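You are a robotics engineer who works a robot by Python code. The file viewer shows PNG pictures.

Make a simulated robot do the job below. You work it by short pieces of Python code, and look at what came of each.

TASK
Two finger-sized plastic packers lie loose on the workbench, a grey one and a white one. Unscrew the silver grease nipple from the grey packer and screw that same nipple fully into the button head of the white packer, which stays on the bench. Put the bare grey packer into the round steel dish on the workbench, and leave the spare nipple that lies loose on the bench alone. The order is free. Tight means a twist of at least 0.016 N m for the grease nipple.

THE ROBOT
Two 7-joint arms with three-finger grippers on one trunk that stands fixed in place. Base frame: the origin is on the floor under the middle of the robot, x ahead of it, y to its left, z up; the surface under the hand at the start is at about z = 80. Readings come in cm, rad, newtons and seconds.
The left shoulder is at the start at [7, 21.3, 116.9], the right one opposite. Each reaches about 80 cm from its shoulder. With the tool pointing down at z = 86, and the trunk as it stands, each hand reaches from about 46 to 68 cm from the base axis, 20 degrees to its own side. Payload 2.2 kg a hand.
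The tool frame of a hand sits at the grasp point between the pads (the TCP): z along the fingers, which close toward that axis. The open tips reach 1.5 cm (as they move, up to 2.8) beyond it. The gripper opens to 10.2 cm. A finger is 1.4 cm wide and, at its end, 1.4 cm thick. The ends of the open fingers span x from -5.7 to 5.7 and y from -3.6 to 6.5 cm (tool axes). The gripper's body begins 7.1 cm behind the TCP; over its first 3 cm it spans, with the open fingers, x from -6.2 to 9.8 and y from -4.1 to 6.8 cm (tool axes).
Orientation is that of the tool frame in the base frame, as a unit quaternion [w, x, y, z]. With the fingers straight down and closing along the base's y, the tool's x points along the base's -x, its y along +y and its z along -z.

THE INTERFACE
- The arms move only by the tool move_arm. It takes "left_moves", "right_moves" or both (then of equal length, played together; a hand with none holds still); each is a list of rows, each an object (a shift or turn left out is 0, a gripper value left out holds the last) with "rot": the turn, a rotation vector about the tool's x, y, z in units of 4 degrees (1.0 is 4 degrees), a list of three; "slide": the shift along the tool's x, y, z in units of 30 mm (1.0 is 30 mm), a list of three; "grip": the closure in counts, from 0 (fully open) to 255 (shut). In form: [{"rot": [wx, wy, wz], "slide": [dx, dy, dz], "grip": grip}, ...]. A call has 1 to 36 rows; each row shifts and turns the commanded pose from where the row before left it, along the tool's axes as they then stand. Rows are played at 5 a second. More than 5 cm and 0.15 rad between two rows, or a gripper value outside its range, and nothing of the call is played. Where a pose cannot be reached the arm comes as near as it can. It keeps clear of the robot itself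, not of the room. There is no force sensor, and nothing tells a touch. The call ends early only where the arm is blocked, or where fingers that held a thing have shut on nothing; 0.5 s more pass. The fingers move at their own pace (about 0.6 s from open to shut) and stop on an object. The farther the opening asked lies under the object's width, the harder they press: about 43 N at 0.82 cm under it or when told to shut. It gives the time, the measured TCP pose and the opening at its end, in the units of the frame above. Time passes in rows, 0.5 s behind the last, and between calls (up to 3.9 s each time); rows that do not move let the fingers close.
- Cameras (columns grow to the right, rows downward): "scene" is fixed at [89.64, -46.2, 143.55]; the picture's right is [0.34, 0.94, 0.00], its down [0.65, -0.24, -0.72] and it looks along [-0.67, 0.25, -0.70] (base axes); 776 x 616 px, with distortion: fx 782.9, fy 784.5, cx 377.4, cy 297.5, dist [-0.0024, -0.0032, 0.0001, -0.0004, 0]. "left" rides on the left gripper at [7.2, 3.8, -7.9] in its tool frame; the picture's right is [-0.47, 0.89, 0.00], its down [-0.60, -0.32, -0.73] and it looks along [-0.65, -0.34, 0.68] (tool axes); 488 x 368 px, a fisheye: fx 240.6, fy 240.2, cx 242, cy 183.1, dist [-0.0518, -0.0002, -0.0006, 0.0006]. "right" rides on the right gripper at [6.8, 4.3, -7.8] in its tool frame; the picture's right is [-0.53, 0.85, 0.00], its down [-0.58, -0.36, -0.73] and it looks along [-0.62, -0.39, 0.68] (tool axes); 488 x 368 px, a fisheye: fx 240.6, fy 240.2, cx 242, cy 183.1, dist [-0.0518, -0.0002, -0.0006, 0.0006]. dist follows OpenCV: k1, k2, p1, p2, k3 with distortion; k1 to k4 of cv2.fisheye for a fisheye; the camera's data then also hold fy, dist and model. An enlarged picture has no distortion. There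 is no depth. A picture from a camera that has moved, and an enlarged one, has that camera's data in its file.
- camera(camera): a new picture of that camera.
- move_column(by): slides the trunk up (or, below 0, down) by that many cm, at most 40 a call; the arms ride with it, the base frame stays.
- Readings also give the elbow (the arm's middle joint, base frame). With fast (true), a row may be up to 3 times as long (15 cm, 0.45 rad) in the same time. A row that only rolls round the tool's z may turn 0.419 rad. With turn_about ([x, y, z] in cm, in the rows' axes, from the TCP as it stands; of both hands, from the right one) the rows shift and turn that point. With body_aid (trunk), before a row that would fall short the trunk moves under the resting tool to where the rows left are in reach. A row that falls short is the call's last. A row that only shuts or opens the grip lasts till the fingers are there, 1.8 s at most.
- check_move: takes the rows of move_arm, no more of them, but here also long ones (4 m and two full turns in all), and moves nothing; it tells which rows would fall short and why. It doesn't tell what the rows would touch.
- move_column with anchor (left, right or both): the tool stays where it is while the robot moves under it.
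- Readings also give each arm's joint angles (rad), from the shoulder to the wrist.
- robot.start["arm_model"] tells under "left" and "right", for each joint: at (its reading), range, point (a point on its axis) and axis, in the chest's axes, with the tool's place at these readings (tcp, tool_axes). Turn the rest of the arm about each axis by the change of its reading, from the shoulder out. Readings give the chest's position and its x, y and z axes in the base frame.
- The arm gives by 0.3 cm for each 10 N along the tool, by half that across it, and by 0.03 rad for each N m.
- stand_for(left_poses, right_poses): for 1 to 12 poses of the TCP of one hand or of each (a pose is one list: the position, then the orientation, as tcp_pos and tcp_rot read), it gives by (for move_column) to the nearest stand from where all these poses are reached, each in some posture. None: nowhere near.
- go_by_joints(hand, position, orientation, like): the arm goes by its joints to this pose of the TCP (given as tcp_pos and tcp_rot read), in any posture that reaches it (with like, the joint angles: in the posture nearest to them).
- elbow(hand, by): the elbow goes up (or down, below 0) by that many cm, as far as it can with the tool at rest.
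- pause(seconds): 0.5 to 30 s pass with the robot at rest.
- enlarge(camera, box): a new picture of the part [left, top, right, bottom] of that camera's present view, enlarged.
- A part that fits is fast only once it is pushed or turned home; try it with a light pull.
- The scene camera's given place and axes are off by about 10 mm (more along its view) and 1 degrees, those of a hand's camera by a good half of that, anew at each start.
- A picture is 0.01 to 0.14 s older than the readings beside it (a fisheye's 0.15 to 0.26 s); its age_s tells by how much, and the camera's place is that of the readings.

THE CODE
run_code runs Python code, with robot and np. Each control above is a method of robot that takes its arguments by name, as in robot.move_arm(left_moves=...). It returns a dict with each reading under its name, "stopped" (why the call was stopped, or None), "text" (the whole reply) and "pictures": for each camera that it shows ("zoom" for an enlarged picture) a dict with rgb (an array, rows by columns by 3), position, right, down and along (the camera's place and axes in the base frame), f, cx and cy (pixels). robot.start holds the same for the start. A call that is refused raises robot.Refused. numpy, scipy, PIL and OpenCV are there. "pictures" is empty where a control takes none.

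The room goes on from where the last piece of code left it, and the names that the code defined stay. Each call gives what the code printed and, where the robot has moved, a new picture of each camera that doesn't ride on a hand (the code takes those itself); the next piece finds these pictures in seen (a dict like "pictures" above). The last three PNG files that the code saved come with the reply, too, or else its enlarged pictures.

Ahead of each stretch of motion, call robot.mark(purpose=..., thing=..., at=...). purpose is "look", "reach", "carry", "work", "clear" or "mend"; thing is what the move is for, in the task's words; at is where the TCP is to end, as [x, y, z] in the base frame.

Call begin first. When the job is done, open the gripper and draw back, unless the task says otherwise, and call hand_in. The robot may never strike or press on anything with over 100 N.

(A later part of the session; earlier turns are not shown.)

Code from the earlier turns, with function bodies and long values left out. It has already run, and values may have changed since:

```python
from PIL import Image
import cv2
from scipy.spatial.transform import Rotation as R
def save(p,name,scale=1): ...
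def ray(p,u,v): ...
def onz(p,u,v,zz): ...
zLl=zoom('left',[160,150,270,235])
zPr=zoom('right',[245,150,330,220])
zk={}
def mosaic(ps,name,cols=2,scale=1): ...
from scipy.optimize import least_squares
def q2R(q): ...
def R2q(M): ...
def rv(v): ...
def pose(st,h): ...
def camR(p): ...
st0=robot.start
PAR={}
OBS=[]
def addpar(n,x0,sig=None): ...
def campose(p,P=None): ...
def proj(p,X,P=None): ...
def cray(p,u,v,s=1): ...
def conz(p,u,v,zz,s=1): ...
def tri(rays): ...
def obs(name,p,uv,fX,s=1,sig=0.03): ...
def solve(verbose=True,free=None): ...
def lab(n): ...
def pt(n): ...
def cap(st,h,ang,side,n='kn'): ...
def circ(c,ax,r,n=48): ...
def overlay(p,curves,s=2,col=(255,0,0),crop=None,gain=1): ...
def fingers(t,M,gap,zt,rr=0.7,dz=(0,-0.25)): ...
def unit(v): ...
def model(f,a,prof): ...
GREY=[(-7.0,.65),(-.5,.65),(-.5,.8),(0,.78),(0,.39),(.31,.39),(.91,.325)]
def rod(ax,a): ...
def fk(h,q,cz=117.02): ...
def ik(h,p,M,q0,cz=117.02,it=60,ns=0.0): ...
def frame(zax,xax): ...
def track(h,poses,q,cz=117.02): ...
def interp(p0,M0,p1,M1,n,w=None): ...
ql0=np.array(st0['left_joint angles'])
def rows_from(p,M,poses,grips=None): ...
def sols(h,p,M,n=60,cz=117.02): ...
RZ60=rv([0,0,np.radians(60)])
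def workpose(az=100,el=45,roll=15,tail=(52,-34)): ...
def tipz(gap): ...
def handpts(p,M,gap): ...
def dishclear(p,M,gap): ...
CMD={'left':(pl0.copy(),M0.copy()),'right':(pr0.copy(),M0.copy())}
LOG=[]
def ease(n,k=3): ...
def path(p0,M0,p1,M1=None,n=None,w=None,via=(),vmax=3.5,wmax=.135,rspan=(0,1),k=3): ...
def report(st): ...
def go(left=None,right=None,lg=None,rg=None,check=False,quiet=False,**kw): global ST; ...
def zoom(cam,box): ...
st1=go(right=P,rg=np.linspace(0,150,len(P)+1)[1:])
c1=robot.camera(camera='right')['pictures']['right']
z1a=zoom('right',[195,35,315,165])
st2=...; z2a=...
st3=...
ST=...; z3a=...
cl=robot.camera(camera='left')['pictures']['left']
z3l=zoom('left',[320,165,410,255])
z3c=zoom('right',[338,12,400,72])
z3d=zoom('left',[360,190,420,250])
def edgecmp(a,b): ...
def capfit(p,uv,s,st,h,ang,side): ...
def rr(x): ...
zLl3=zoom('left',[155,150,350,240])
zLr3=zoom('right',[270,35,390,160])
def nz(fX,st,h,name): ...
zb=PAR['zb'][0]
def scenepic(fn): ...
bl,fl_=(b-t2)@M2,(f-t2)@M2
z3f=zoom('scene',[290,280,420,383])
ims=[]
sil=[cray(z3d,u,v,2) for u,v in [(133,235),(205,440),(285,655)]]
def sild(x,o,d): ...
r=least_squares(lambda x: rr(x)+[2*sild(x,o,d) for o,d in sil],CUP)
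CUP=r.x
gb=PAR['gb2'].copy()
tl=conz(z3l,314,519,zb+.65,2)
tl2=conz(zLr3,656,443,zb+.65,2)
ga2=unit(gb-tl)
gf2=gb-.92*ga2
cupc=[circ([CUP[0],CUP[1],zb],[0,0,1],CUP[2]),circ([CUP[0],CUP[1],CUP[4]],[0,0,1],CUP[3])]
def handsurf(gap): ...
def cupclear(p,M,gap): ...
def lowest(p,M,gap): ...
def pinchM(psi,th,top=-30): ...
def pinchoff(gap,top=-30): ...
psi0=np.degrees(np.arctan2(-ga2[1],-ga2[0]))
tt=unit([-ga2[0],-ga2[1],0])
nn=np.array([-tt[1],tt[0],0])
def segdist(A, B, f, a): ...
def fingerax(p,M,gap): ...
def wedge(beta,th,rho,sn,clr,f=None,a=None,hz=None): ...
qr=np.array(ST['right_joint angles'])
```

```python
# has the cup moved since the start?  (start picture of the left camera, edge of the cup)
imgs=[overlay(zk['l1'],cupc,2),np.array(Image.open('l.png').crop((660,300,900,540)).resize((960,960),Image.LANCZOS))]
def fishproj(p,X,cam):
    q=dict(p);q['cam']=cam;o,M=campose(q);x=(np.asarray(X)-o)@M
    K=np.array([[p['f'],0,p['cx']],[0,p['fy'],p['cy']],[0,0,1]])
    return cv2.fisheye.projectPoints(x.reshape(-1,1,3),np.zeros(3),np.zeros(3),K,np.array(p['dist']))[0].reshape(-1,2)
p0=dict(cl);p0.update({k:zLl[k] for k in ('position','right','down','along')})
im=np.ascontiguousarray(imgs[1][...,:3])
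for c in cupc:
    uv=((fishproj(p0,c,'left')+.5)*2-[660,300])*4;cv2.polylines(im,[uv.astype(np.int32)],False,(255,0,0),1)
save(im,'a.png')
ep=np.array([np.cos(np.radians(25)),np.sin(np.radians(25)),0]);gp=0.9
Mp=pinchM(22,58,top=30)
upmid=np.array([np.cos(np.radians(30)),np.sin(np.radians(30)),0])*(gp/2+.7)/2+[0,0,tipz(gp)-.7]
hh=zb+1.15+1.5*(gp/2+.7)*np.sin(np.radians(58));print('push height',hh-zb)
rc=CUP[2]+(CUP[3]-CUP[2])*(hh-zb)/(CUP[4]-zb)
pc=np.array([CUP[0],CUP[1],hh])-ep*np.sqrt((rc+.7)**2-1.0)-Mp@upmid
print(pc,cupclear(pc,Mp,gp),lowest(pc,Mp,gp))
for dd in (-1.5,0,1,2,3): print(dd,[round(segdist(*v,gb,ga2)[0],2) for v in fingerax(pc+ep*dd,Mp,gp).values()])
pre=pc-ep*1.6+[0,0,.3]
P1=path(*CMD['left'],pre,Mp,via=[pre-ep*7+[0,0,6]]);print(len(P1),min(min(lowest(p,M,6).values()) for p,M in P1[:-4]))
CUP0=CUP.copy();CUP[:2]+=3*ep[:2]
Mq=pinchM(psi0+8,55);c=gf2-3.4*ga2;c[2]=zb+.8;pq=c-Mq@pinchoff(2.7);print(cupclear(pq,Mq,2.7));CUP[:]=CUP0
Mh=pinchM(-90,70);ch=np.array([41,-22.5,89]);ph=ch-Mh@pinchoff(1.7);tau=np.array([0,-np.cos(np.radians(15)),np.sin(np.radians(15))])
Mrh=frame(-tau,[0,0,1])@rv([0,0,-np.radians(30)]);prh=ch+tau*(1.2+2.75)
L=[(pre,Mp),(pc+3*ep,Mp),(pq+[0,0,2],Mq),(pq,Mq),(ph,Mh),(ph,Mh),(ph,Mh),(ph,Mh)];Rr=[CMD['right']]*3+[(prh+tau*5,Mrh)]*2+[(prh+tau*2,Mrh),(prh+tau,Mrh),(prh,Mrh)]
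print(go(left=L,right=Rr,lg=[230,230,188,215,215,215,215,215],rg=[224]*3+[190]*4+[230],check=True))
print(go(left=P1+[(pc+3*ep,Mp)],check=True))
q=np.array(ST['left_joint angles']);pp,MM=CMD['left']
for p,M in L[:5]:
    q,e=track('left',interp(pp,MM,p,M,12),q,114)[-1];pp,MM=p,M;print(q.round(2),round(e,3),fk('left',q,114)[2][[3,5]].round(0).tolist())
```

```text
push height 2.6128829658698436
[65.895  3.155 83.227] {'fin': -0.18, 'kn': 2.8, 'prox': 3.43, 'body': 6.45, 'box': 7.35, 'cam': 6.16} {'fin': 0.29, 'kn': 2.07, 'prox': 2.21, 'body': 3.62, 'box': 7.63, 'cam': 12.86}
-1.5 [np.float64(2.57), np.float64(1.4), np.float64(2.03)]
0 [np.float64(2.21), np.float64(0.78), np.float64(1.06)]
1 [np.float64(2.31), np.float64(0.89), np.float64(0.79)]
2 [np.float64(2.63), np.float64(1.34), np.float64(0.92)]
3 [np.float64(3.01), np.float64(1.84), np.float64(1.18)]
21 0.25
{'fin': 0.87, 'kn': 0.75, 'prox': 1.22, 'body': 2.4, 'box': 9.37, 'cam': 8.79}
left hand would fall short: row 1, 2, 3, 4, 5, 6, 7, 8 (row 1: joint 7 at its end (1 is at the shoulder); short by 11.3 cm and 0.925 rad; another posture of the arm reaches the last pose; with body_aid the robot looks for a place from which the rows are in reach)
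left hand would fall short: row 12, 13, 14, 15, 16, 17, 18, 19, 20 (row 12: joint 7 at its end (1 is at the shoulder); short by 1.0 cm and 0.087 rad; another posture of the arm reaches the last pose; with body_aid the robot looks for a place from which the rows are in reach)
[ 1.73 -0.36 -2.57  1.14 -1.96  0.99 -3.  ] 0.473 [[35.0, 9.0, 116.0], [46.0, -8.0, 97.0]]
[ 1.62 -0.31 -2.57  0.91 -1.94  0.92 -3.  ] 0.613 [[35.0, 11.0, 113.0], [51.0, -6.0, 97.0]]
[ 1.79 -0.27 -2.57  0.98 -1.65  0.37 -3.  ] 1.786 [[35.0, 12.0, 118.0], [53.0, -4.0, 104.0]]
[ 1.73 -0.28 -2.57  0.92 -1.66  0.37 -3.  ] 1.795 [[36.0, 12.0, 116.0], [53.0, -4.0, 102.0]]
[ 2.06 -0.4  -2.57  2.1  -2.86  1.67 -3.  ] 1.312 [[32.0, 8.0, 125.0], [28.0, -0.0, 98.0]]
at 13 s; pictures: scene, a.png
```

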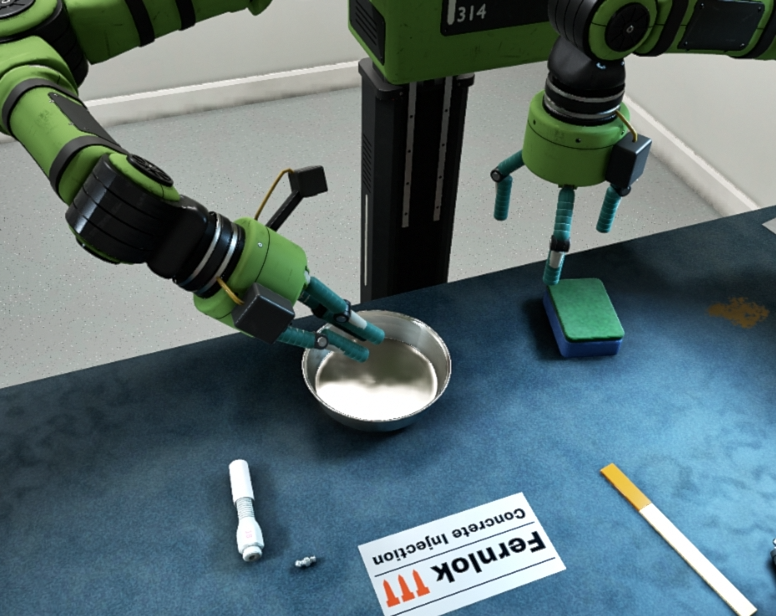

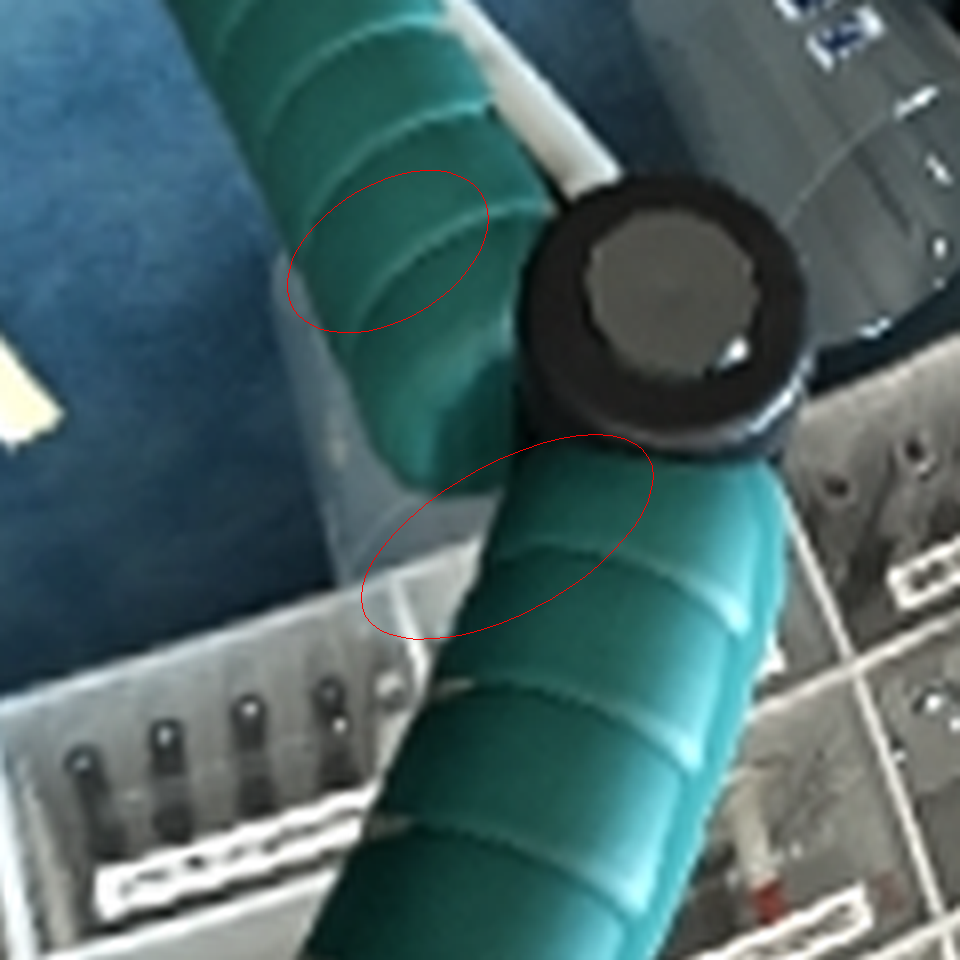

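```python
thp=50;Mp=pinchM(22,thp,top=-90)
upmid=np.array([0,-1,0])*(gp/2+.7)/2+[0,0,tipz(gp)-.7]
hh=zb+1.2+1.5*(gp/2+.7)*np.sin(np.radians(thp));print('push height',hh-zb)
rc=CUP[2]+(CUP[3]-CUP[2])*(hh-zb)/(CUP[4]-zb)
pc=np.array([CUP[0],CUP[1],hh])-unit([Mp[0,2],Mp[1,2],0])*np.sqrt((rc+.7)**2-1.0)-Mp@upmid
print(pc,cupclear(pc,Mp,gp),lowest(pc,Mp,gp))
pre=pc-ep*1.6+[0,0,.3]
P1=path(*CMD['left'],pre,Mp,via=[pre-ep*5+[0,0,8]]);print(len(P1),[round(min(lowest(p,M,3).values()),1) for p,M in P1])
L=[(pre,Mp),(pc+3*ep,Mp),(pq+[0,0,2],Mq),(pq,Mq),(ph,Mh),(ph,Mh),(ph,Mh),(ph,Mh)]
print(go(left=L,right=Rr,lg=[230,230,188,215,215,215,215,215],rg=[224]*3+[190]*4+[230],check=True))
print(go(left=P1+[(pc+3*ep,Mp)],check=True))
q=np.array(ST['left_joint angles']);pp,MM=CMD['left']
for p,M in L[:5]:
    q,e=track('left',interp(pp,MM,p,M,12),q,114)[-1];pp,MM=p,M;print(q.round(2),round(e,3),fk('left',q,114)[2][[3,5]].round(0).tolist())
print(track('right',interp(*CMD['right'],prh,Mrh,12),qr,114)[-1])
Sp=scenepic('055_scene.png');print('sponge',[conz(Sp,u,v,83.2).round(1) for u,v in ((547,281),(600,278),(625,336),(567,342))])
```

```text
push height 2.521426664380243
[65.917  3.371 83.405] {'fin': -0.15, 'kn': 2.4, 'prox': 2.97, 'body': 5.67, 'box': 10.97, 'cam': 10.67} {'fin': 0.34, 'kn': 2.66, 'prox': 2.86, 'body': 4.98, 'box': 3.27, 'cam': 2.94}
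19 [14.3, 13.9, 13.2, 12.4, 11.5, 10.7, 9.8, 8.9, 7.9, 7.0, 6.1, 5.1, 4.2, 3.2, 2.2, 1.2, 0.5, -0.0, -0.2]
every row is in reach
every row is in reach
[ 1.45  0.   -1.99  1.16 -2.44  1.28  0.33] 0.0 [[37.0, 19.0, 109.0], [49.0, -3.0, 97.0]]
[ 1.42 -0.03 -1.99  0.93 -2.41  1.14  0.2 ] 0.0 [[37.0, 18.0, 108.0], [53.0, -1.0, 97.0]]
[ 1.26  0.19 -1.63  1.04 -2.67  0.67  0.65] 0.0 [[36.0, 24.0, 105.0], [55.0, 5.0, 97.0]]
[ 1.21  0.17 -1.6   0.99 -2.72  0.64  0.63] 0.0 [[35.0, 24.0, 103.0], [55.0, 5.0, 95.0]]
[ 0.93  0.23 -1.33  1.65 -1.67  0.52 -1.08] 0.0 [[31.0, 25.0, 97.0], [41.0, -1.0, 98.0]]
(array([ 0.172,  0.89 , -0.083,  1.499,  2.202, -1.59 ,  1.107]), np.float64(2.6022348246594146e-07))
sponge [array([33.9, -1.9, 83.2]), array([35.5,  4.2, 83.2]), array([44.4,  1.7, 83.2]), array([43.2, -4.6, 83.2])]
at 13 s; pictures: scene
```

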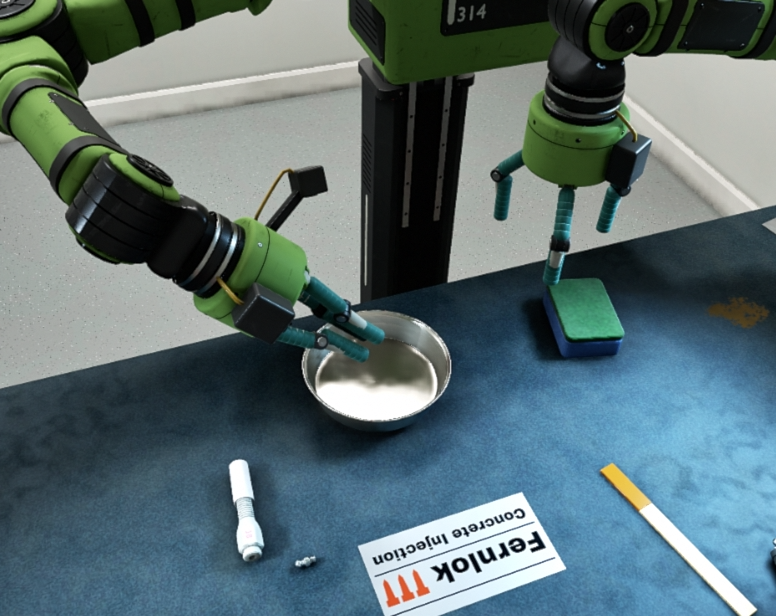

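```python
robot.mark(purpose='mend',thing='grey packer (slide the cup beside it a little aside)',at=[float(x) for x in pc+2.8*ep])
st4=go(left=P1,lg=np.minimum(230,np.linspace(0,230*19/12,len(P1)+1)[1:]))
c4=robot.camera(camera='left')['pictures']['left'];save(c4,'a.png',2)
z4l=zoom('left',[130,40,360,270]);z4r=zoom('right',[315,5,400,90])
fl=fingers(*pose(st4,'left'),st4['left_finger_gap']+.2,2.72,dz=(-.2,))
save(overlay(z4l,model(gf2,ga2,GREY)+cupc+fl,3),'b.png');save(overlay(z4r,model(gf2,ga2,GREY)+cupc+fl),'c.png')
```

```text
left [64.47  2.81 83.61] err [ 0.003  0.115 -0.095] rot err [0.003 0.003 0.002] gap 0.83 q [1.306, 0.045, -1.751, 1.159, -2.637, 1.379, 0.197]
right [ 44.51 -29.58  94.58] err [-0.079 -0.006  0.075] rot err [-0.001 -0.002 -0.   ] gap 0.88 q [0.663, 1.377, -0.707, 1.742, 2.197, -1.178, 0.642]
t 17.4 stopped None chest [-0.06, 0.07, 113.81]
at 17 s; pictures: scene, a.png, b.png, c.png
```

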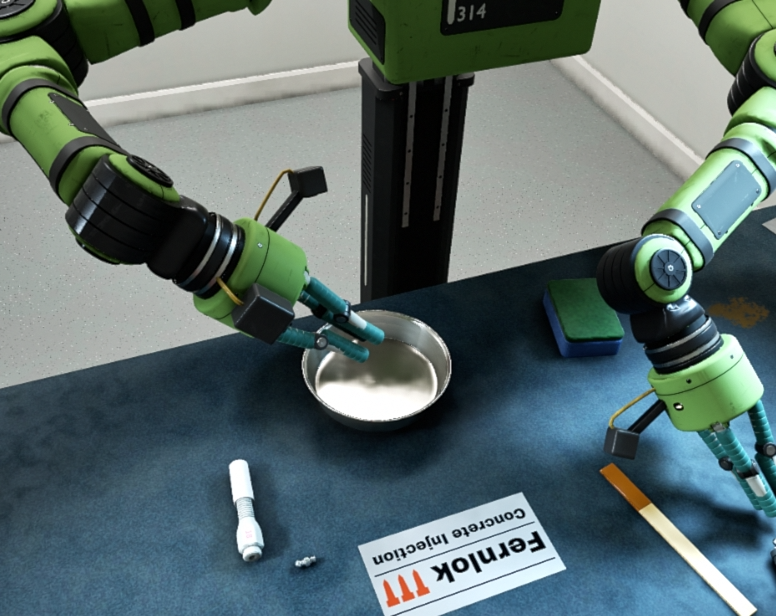

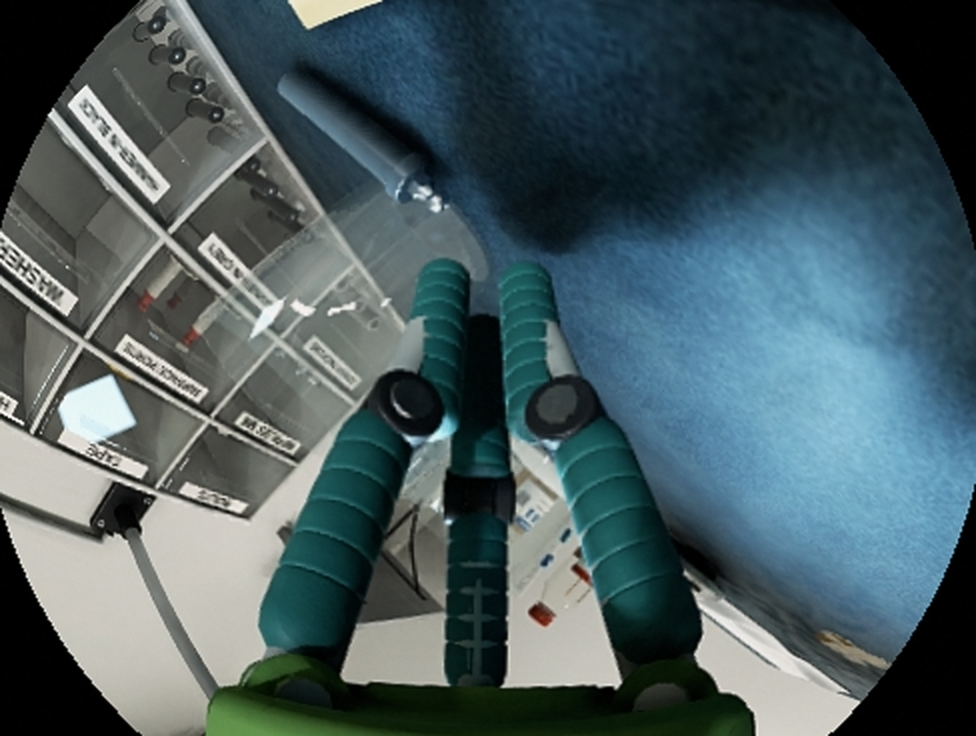

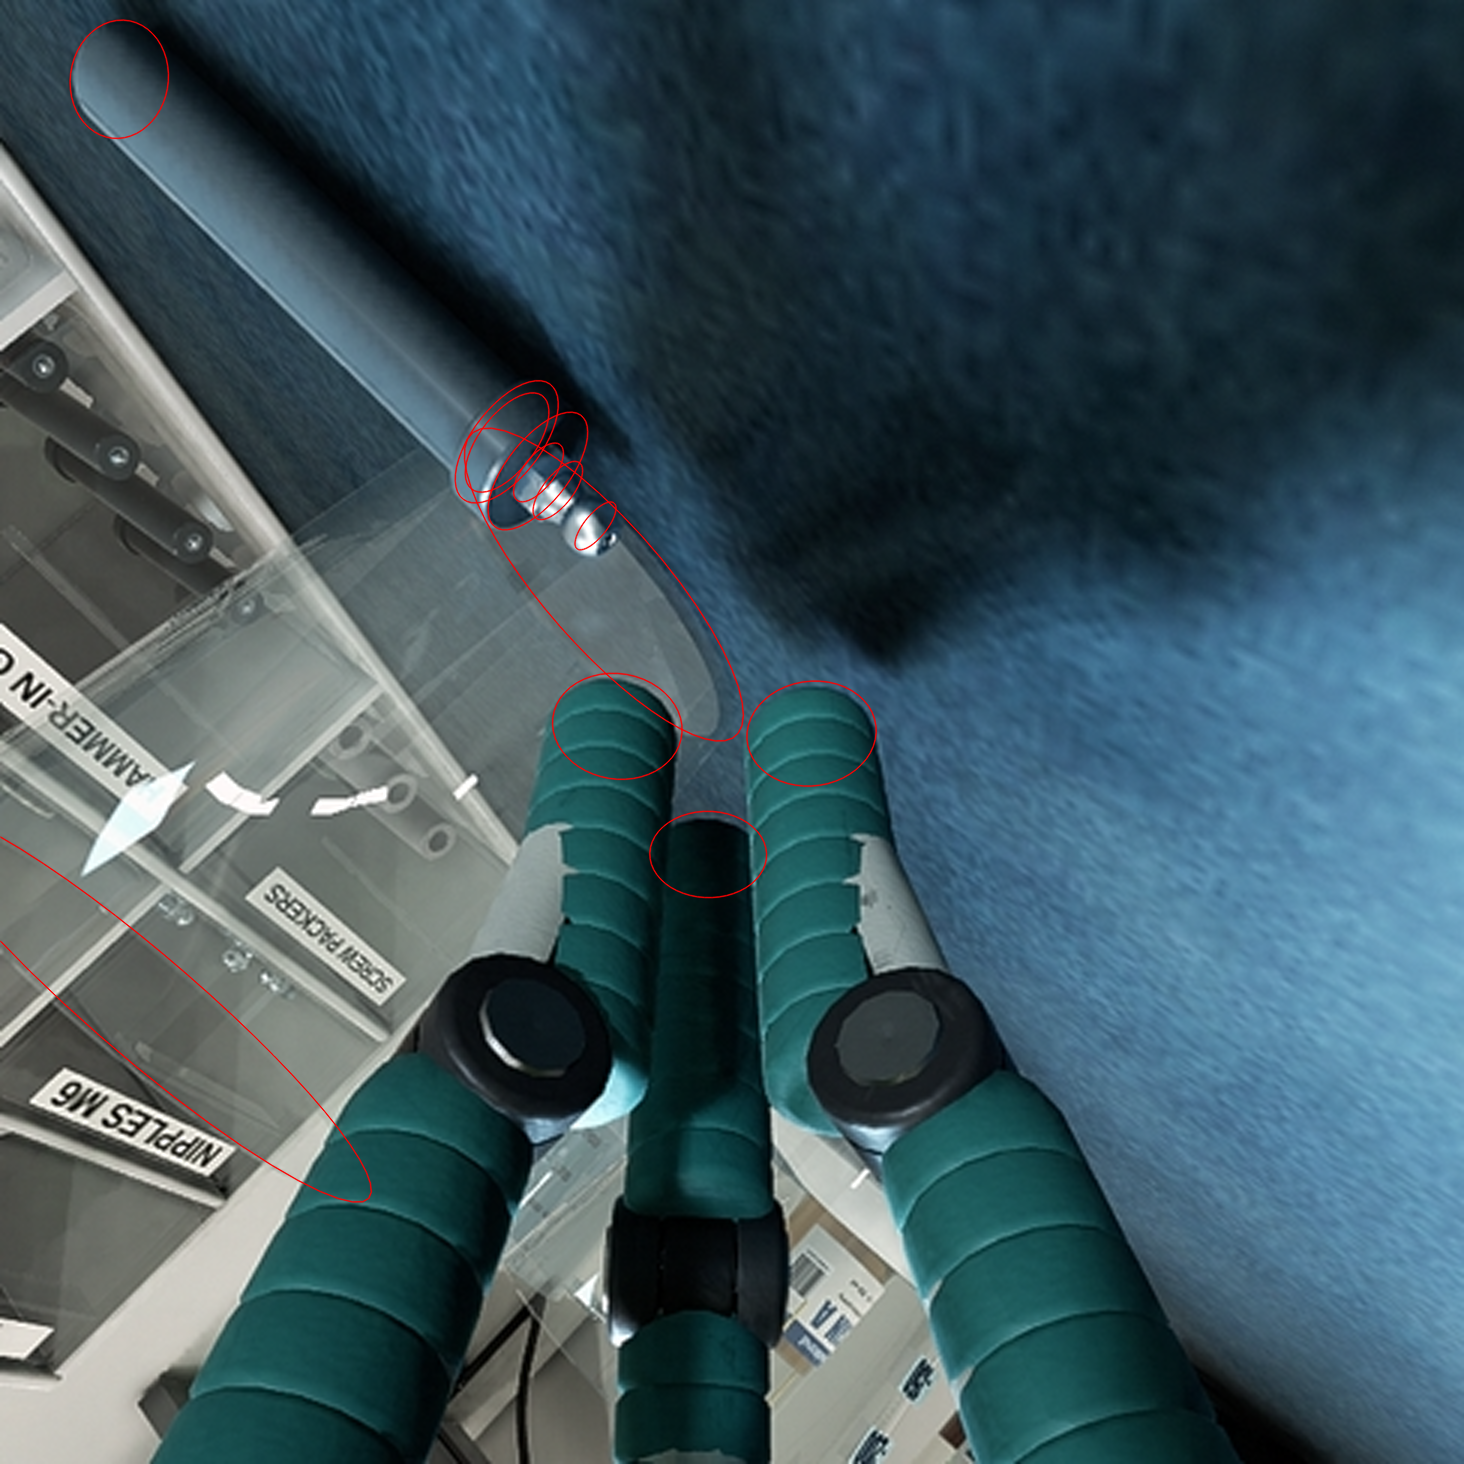

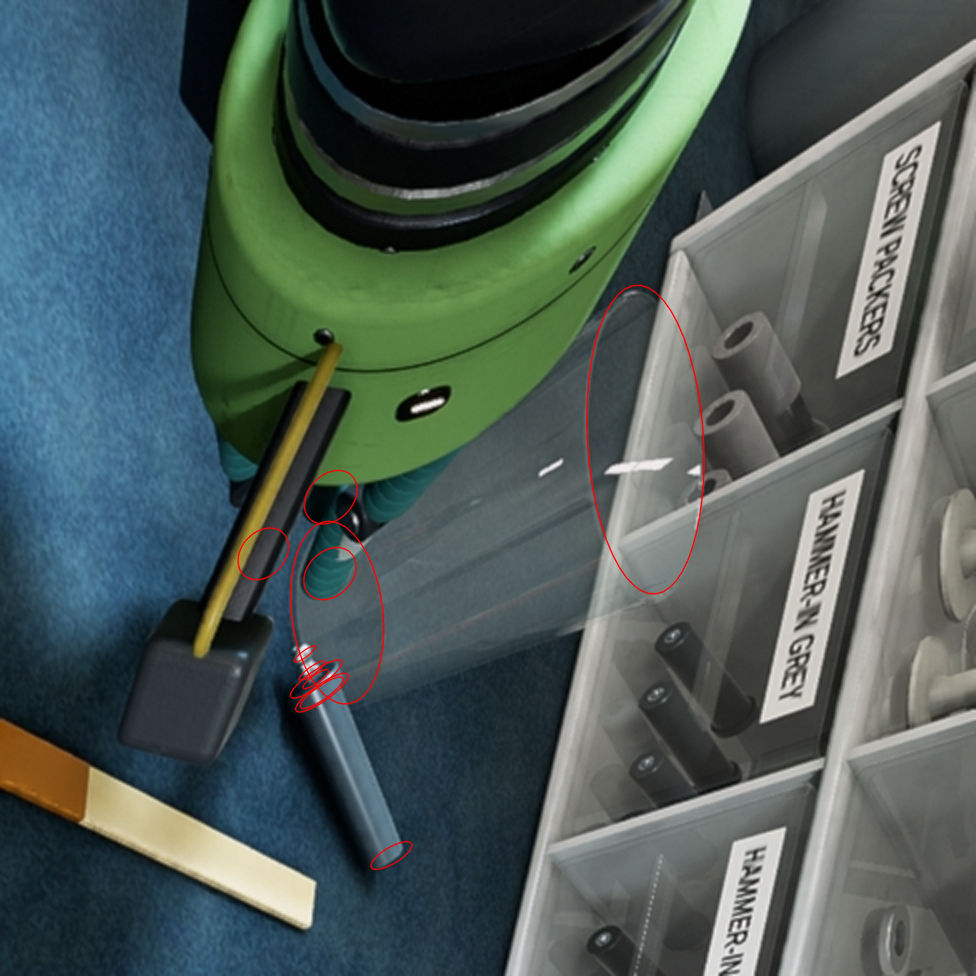

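```python
pcs=pc+[0,-.2,.05]
P=[(pre*.55+pcs*.45+[0,-.08,-.05],Mp),(pcs-ep*.3,Mp)]+[(pcs+ep*d,Mp) for d in (.05,.4,.8,1.2,1.6,2.0,2.35,2.6,2.75)]
st5=go(left=P)
z5l=zoom('left',[100,20,330,250]);z5r=zoom('right',[325,5,410,90])
CUP[:2]=CUP0[:2]+[.1,-.1]+2.8*ep[:2]
cupc=[circ([CUP[0],CUP[1],zb],[0,0,1],CUP[2]),circ([CUP[0],CUP[1],CUP[4]],[0,0,1],CUP[3])]
save(overlay(z5l,model(gf2,ga2,GREY)+cupc,3),'b.png');save(overlay(z5r,model(gf2,ga2,GREY)+cupc),'c.png')
```

```text
left [68.34  4.34 83.56] err [-0.069  0.007  0.105] rot err [0.002 0.005 0.   ] gap 0.83 q [1.333, -0.003, -1.801, 0.937, -2.559, 1.211, 0.122]
right [ 44.51 -29.56  94.58] err [-0.079  0.014  0.075] rot err [-0.001 -0.002 -0.   ] gap 0.88 q [0.663, 1.377, -0.707, 1.742, 2.196, -1.178, 0.642]
t 19.9 stopped None chest [-0.06, 0.08, 113.83]
at 20 s; pictures: scene, b.png, c.png
```

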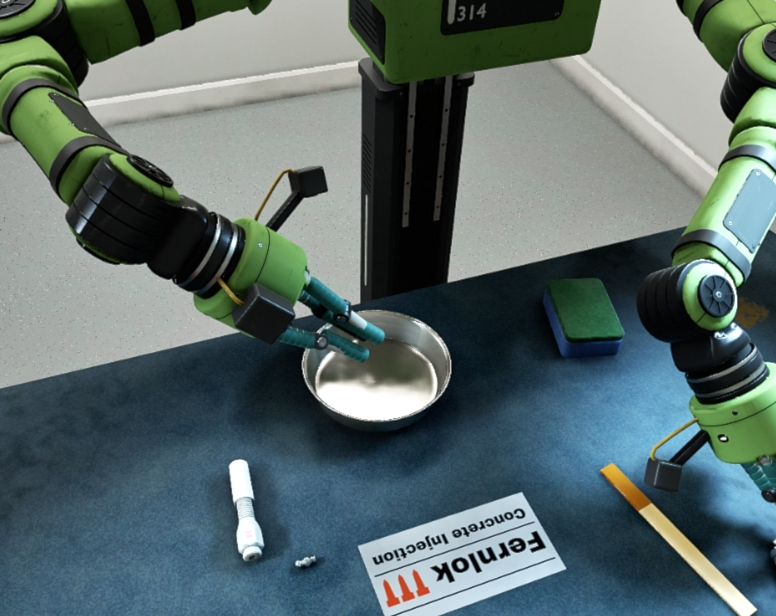

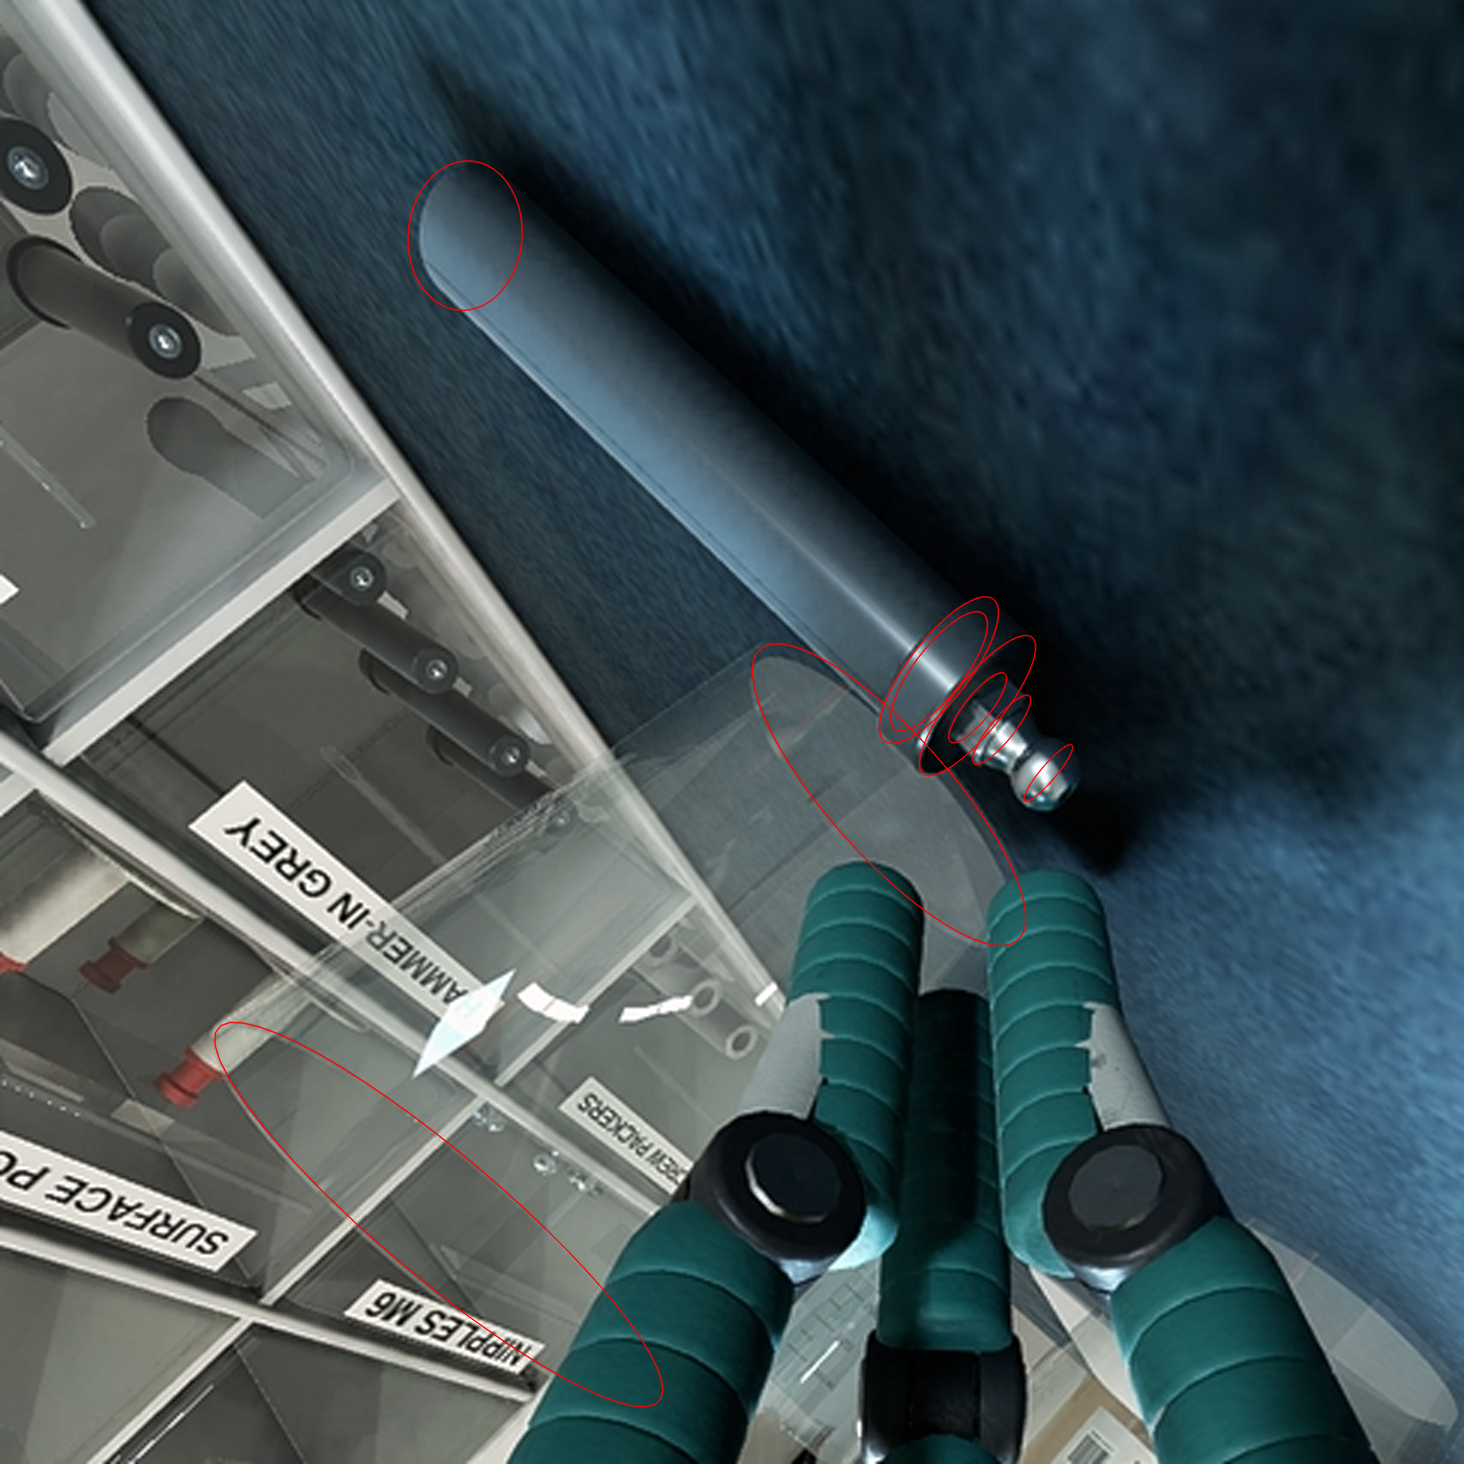

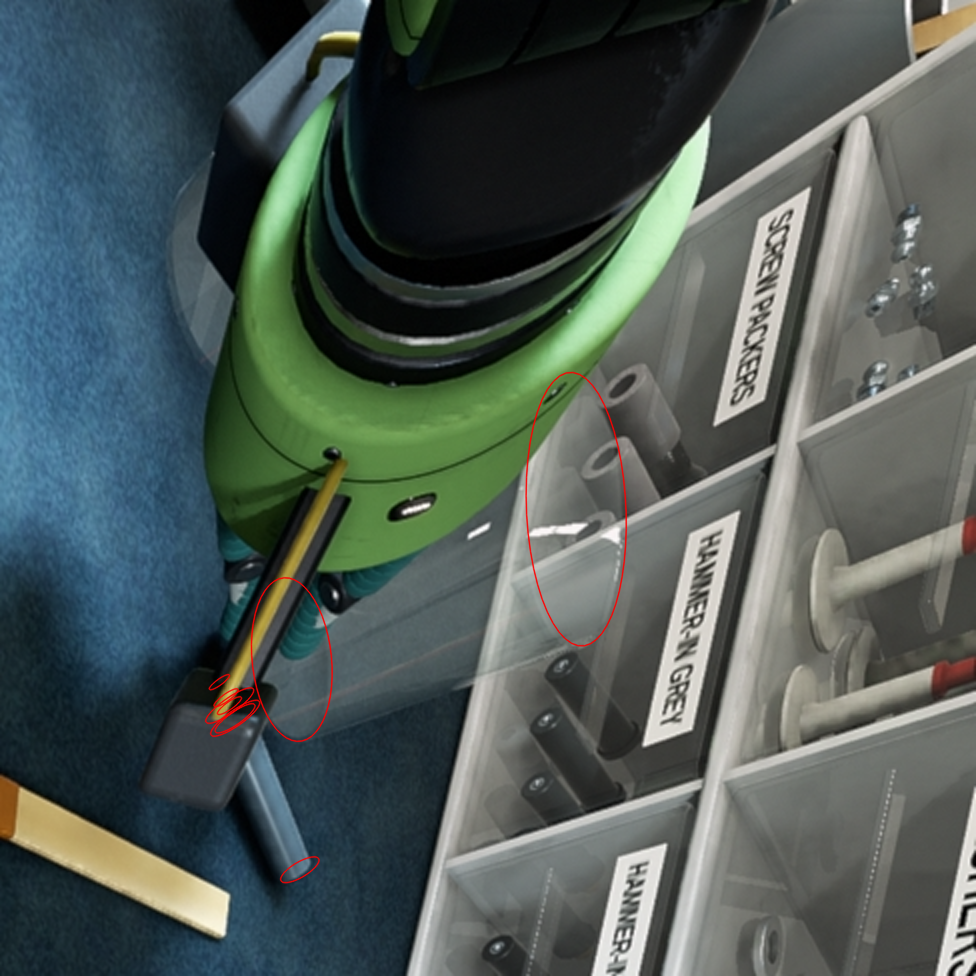

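```python
obs('gb2',z4l,(591,529),nz(pt('gb2'),st4,'left','nl4'),3);obs('gb2',z5l,(1045,776),nz(pt('gb2'),st5,'left','nl5'),3)
addpar('hg',[89,7,82]);obs('hg',z4l,(44,366),nz(pt('hg'),st4,'left','nl4'),3,.05);obs('hg',z5l,(361,578),nz(pt('hg'),st5,'left','nl5'),3,.05);obs('hg',z3c,(626,857),nz(pt('hg'),st3,'right','nr3'),2,.08)
addpar('kn4',[1.95,-2.3],[.3,.3]);obs('k',z4l,(536,1023),cap(st4,'left',-30,1,'kn4'),3);obs('k',z4l,(887,1036),cap(st4,'left',90,-1,'kn4'),3)
addpar('kn3',[1.95,-2.3],[.3,.3]);obs('k',z3a,(295,886),cap(st3,'right',-30,1,'kn3'),2);obs('k',z3a,(574,877),cap(st3,'right',90,-1,'kn3'),2)
obs('ks8',z3f,(386,740),cap(st3,'right',90,-1,'kn3'),2,.05);obs('ks9',z3f,(609,472),cap(st3,'right',-30,1,'kn3'),2,.05)
OBS.append(('ballh',lambda P: np.array([(P['gb2'][2]-P['gball'][2])/.02]),.02))
solve(False);zb=PAR['zb'][0];print({k:PAR[k] for k in ('zb','gb2','gball','kn','kn1','kn3','kn4','scene','left','right','nl4','nl5')})
print([(n,(f(PAR)*s).round(3)) for n,f,s in OBS if np.abs(f(PAR)).max()>2])
gb=PAR['gb2'].copy();tl=conz(z3l,314,519,zb+.65,2);ga2=unit(gb-tl);gf2=gb-.92*ga2;psi0=np.degrees(np.arctan2(-ga2[1],-ga2[0]));print(gf2,ga2,psi0)
CUP[:2]=[73.6,6.42]
Mq=pinchM(psi0+8,55);cq=gf2-3.2*ga2;cq[2]=zb+1.15;pq=cq-Mq@pinchoff(2.7)
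p0,Ms=CMD['left']
P=path(p0,Ms,pq,Mq,via=[p0-ep*2+[0,-.5,2.5],pq+[-1.5,-.2,3.8],pq+[0,0,3]],rspan=(.08,.8),n=18)
G=np.interp(np.arange(18),[0,5,11,17],[230,230,188,188])
for (p,M),g in zip(P,G):
    gap=.04*(255-g);print(round(gap,1),min(cupclear(p,M,gap).values()),round(min(segdist(*v,gf2+ga2*1,ga2)[0] for v in fingerax(p,M,gap).values()),2),min(lowest(p,M,gap).values()))
print(go(left=P,check=True))
```

```text
{'zb': array([80.121]), 'gb2': array([68.749,  2.065, 80.934]), 'gball': array([ 55.154, -45.83 ,  80.938]), 'kn': array([ 6.517,  0.843, -3.596]), 'kn1': array([ 3.513, -2.318]), 'kn3': array([ 1.879, -2.214]), 'kn4': array([ 1.944, -2.519]), 'scene': array([ 1.736, -0.449,  0.891,  0.011,  0.013, -0.015]), 'left': array([ 0.143, -0.167,  0.113, -0.003, -0.009, -0.007]), 'right': array([ 0.108, -0.215,  0.117,  0.004, -0.004,  0.006]), 'nl4': array([ 0.004, -0.005, -0.005,  0.   , -0.   ,  0.   ]), 'nl5': array([ 0.004,  0.002,  0.006,  0.   , -0.   ,  0.   ])}
[('ks3', array([0.028, 0.1  ])), ('e8', array([-0.066, -0.005])), ('hg', array([-0.08 ,  2.582])), ('k', array([-0.122, -0.007])), ('ks8', array([ 1.742, -3.208])), ('ks9', array([-1.049, -1.585]))]
[69.598  1.711 80.915] [-0.923  0.385  0.021] -22.665770378400058
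1.0 0.01 1.07 0.45
1.0 0.18 1.02 0.77
1.0 0.34 0.9 1.2
1.0 0.46 0.83 1.72
1.0 0.49 0.96 2.17
1.0 0.46 1.24 2.53
1.3 0.33 1.42 2.71
1.6 0.22 1.58 2.82
1.8 0.14 1.72 2.86
2.1 0.11 1.8 2.81
2.4 0.13 1.82 2.7
2.7 0.2 1.79 2.52
2.7 0.38 1.69 2.32
2.7 0.45 1.3 1.94
2.7 0.48 0.92 1.37
2.7 0.52 0.65 0.87
2.7 0.55 0.5 0.5
2.7 0.57 0.45 0.3
every row is in reach
at 20 s; pictures: scene
```

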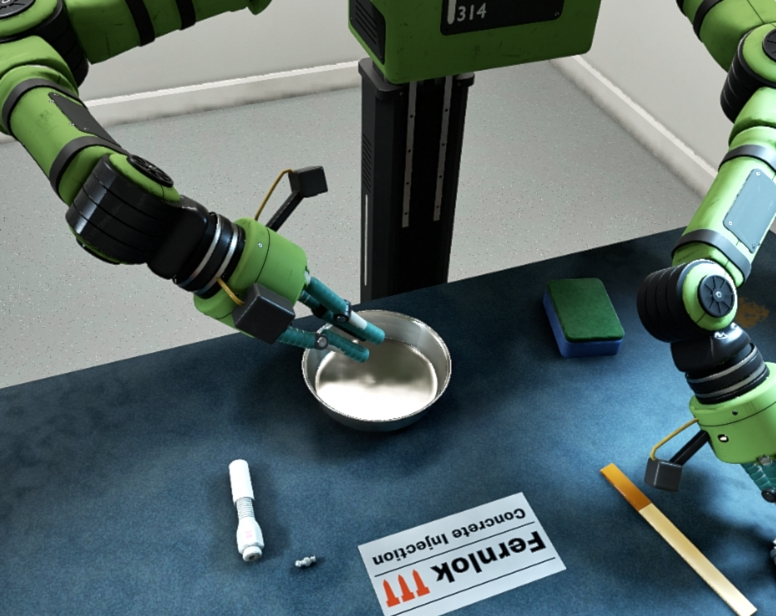

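```python
OBS[:]=[o for o in OBS if not (o[0] in ('ks8','ks9') or (o[0]=='hg' and np.abs(o[1](PAR)*o[2]).max()>1))]
obs('ks8',z3f,(386,740),nz(cap(st3,'right',210,-1,'kn3'),st3,'right','dummy'),2,.05);obs('ks9',z3f,(609,472),cap(st3,'right',90,1,'kn3'),2,.05)
solve(False);zb=PAR['zb'][0];print({k:PAR[k] for k in ('zb','gb2','gball','kn','kn1','kn3','kn4','scene','left','right','nl4','nl5')})
print([(n,(f(PAR)*s).round(3)) for n,f,s in OBS if np.abs(f(PAR)).max()>1.7])
zk5=zoom('left',[175,170,310,270]);
pts=[cap(st5,'left',a,s,'kn4')(PAR) for a,s in ((-30,1),(90,-1),(210,1),(210,-1))]
save(overlay(zk5,[circ(x,zk5['along'],.05) for x in pts],3,gain=1.6),'a.png')
```

```text
{'zb': array([80.081]), 'gb2': array([68.769,  2.107, 80.905]), 'gball': array([ 55.164, -45.815,  80.908]), 'kn': array([ 6.522,  0.865, -3.595]), 'kn1': array([ 3.528, -2.315]), 'kn3': array([ 1.969, -2.28 ]), 'kn4': array([ 1.955, -2.528]), 'scene': array([ 1.603, -0.256,  0.891,  0.013,  0.015, -0.015]), 'left': array([ 0.141, -0.171,  0.102, -0.002, -0.009, -0.006]), 'right': array([ 0.096, -0.22 ,  0.102,  0.004, -0.004,  0.006]), 'nl4': array([-0.001, -0.003, -0.006, -0.   ,  0.   , -0.   ]), 'nl5': array([ 0.002,  0.002,  0.004,  0.   , -0.   ,  0.   ])}
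[('e8', array([-0.053, -0.012]))]
at 20 s; pictures: a.png
```

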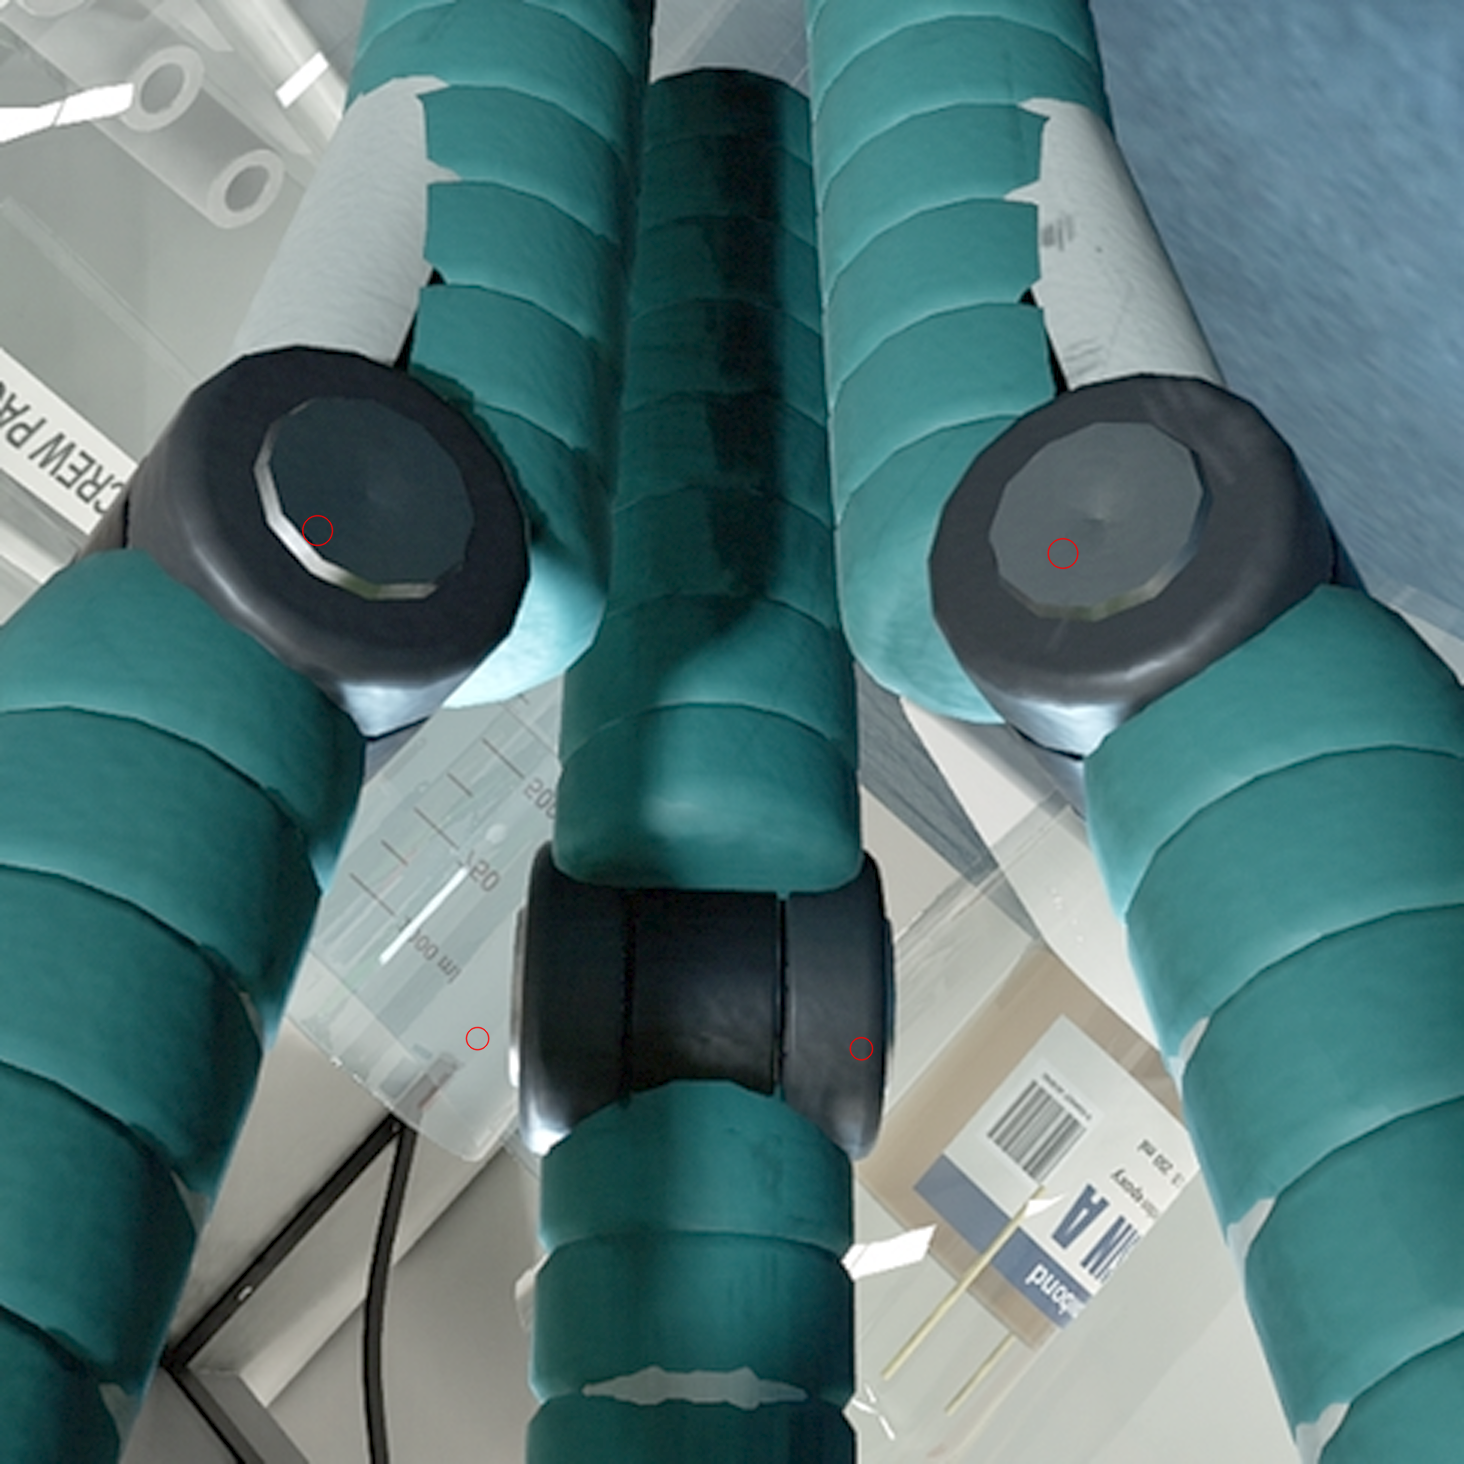

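```python
c=robot.camera(camera='left');print(c.keys(),c['text'])
for h,L in (('left',[(st0,zLl),(st3,z3l),(st3,zLl3),(st4,c4),(st4,z4l),(st5,z5l),(st5,zk5),(st5,c['pictures']['left'])]),('right',[(st0,zPr),(st1,c1),(st1,z1a),(st2,z2a),(st3,z3a),(st3,z3c),(st3,zLr3),(st4,z4r),(st5,z5r)])):
    for s,p in L:
        t,M=pose(s,h);print(h,s['t'],M.T@(p['position']-t),R.from_matrix(M.T@camR(p)).as_rotvec().round(4),p['position'],p['age_s'])
```

```text
dict_keys(['stopped', 'text', 'taken', 'pictures']) taken
left 0.0 [ 7.23  3.76 -7.76] [-0.504 -0.833  1.919] [ 33.44  -3.88 107.94] 0.201
left 13.1 [ 7.15  3.82 -7.86] [-0.506 -0.834  1.919] [ 33.49  -3.86 105.01] 0.187
left 13.1 [ 7.15  3.82 -7.86] [-0.506 -0.834  1.919] [ 33.49  -3.86 105.01] 0.187
left 17.4 [ 7.272  3.763 -7.957] [-0.504 -0.833  1.92 ] [59.33 -7.14 85.83] 0.18
left 17.4 [ 7.272  3.763 -7.957] [-0.504 -0.833  1.92 ] [59.33 -7.14 85.83] 0.18
left 19.9 [ 7.124  3.868 -7.696] [-0.505 -0.835  1.92 ] [63.25 -5.41 85.55] 0.202
left 19.9 [ 7.124  3.868 -7.696] [-0.505 -0.835  1.92 ] [63.25 -5.41 85.55] 0.202
left 19.9 [ 7.124  3.868 -7.696] [-0.505 -0.835  1.92 ] [63.25 -5.41 85.55] 0.202
right 0.0 [ 6.953  4.336 -8.004] [-0.476 -0.867  1.992] [ 20.45 -31.79 108.97] 0.176
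right 4.3 [ 6.868  4.256 -7.91 ] [-0.478 -0.865  1.993] [ 57.41 -42.53  93.86] 0.173
right 4.3 [ 6.868  4.256 -7.91 ] [-0.478 -0.865  1.993] [ 57.41 -42.53  93.86] 0.173
right 6.8 [ 6.931  4.333 -8.019] [-0.477 -0.865  1.991] [ 57.43 -42.46  90.91] 0.161
right 13.1 [ 6.814  4.294 -7.834] [-0.476 -0.866  1.989] [ 38.87 -30.21 104.32] 0.162
right 13.1 [ 6.814  4.294 -7.834] [-0.476 -0.866  1.989] [ 38.87 -30.21 104.32] 0.162
right 13.1 [ 6.814  4.294 -7.834] [-0.476 -0.866  1.989] [ 38.87 -30.21 104.32] 0.162
right 17.4 [ 6.825  4.279 -7.833] [-0.479 -0.866  1.993] [ 38.86 -30.23 104.27] 0.189
right 19.9 [ 6.821  4.274 -7.84 ] [-0.479 -0.865  1.992] [ 38.86 -30.22 104.27] 0.177
at 20 s; pictures: none, as the robot has not moved
```

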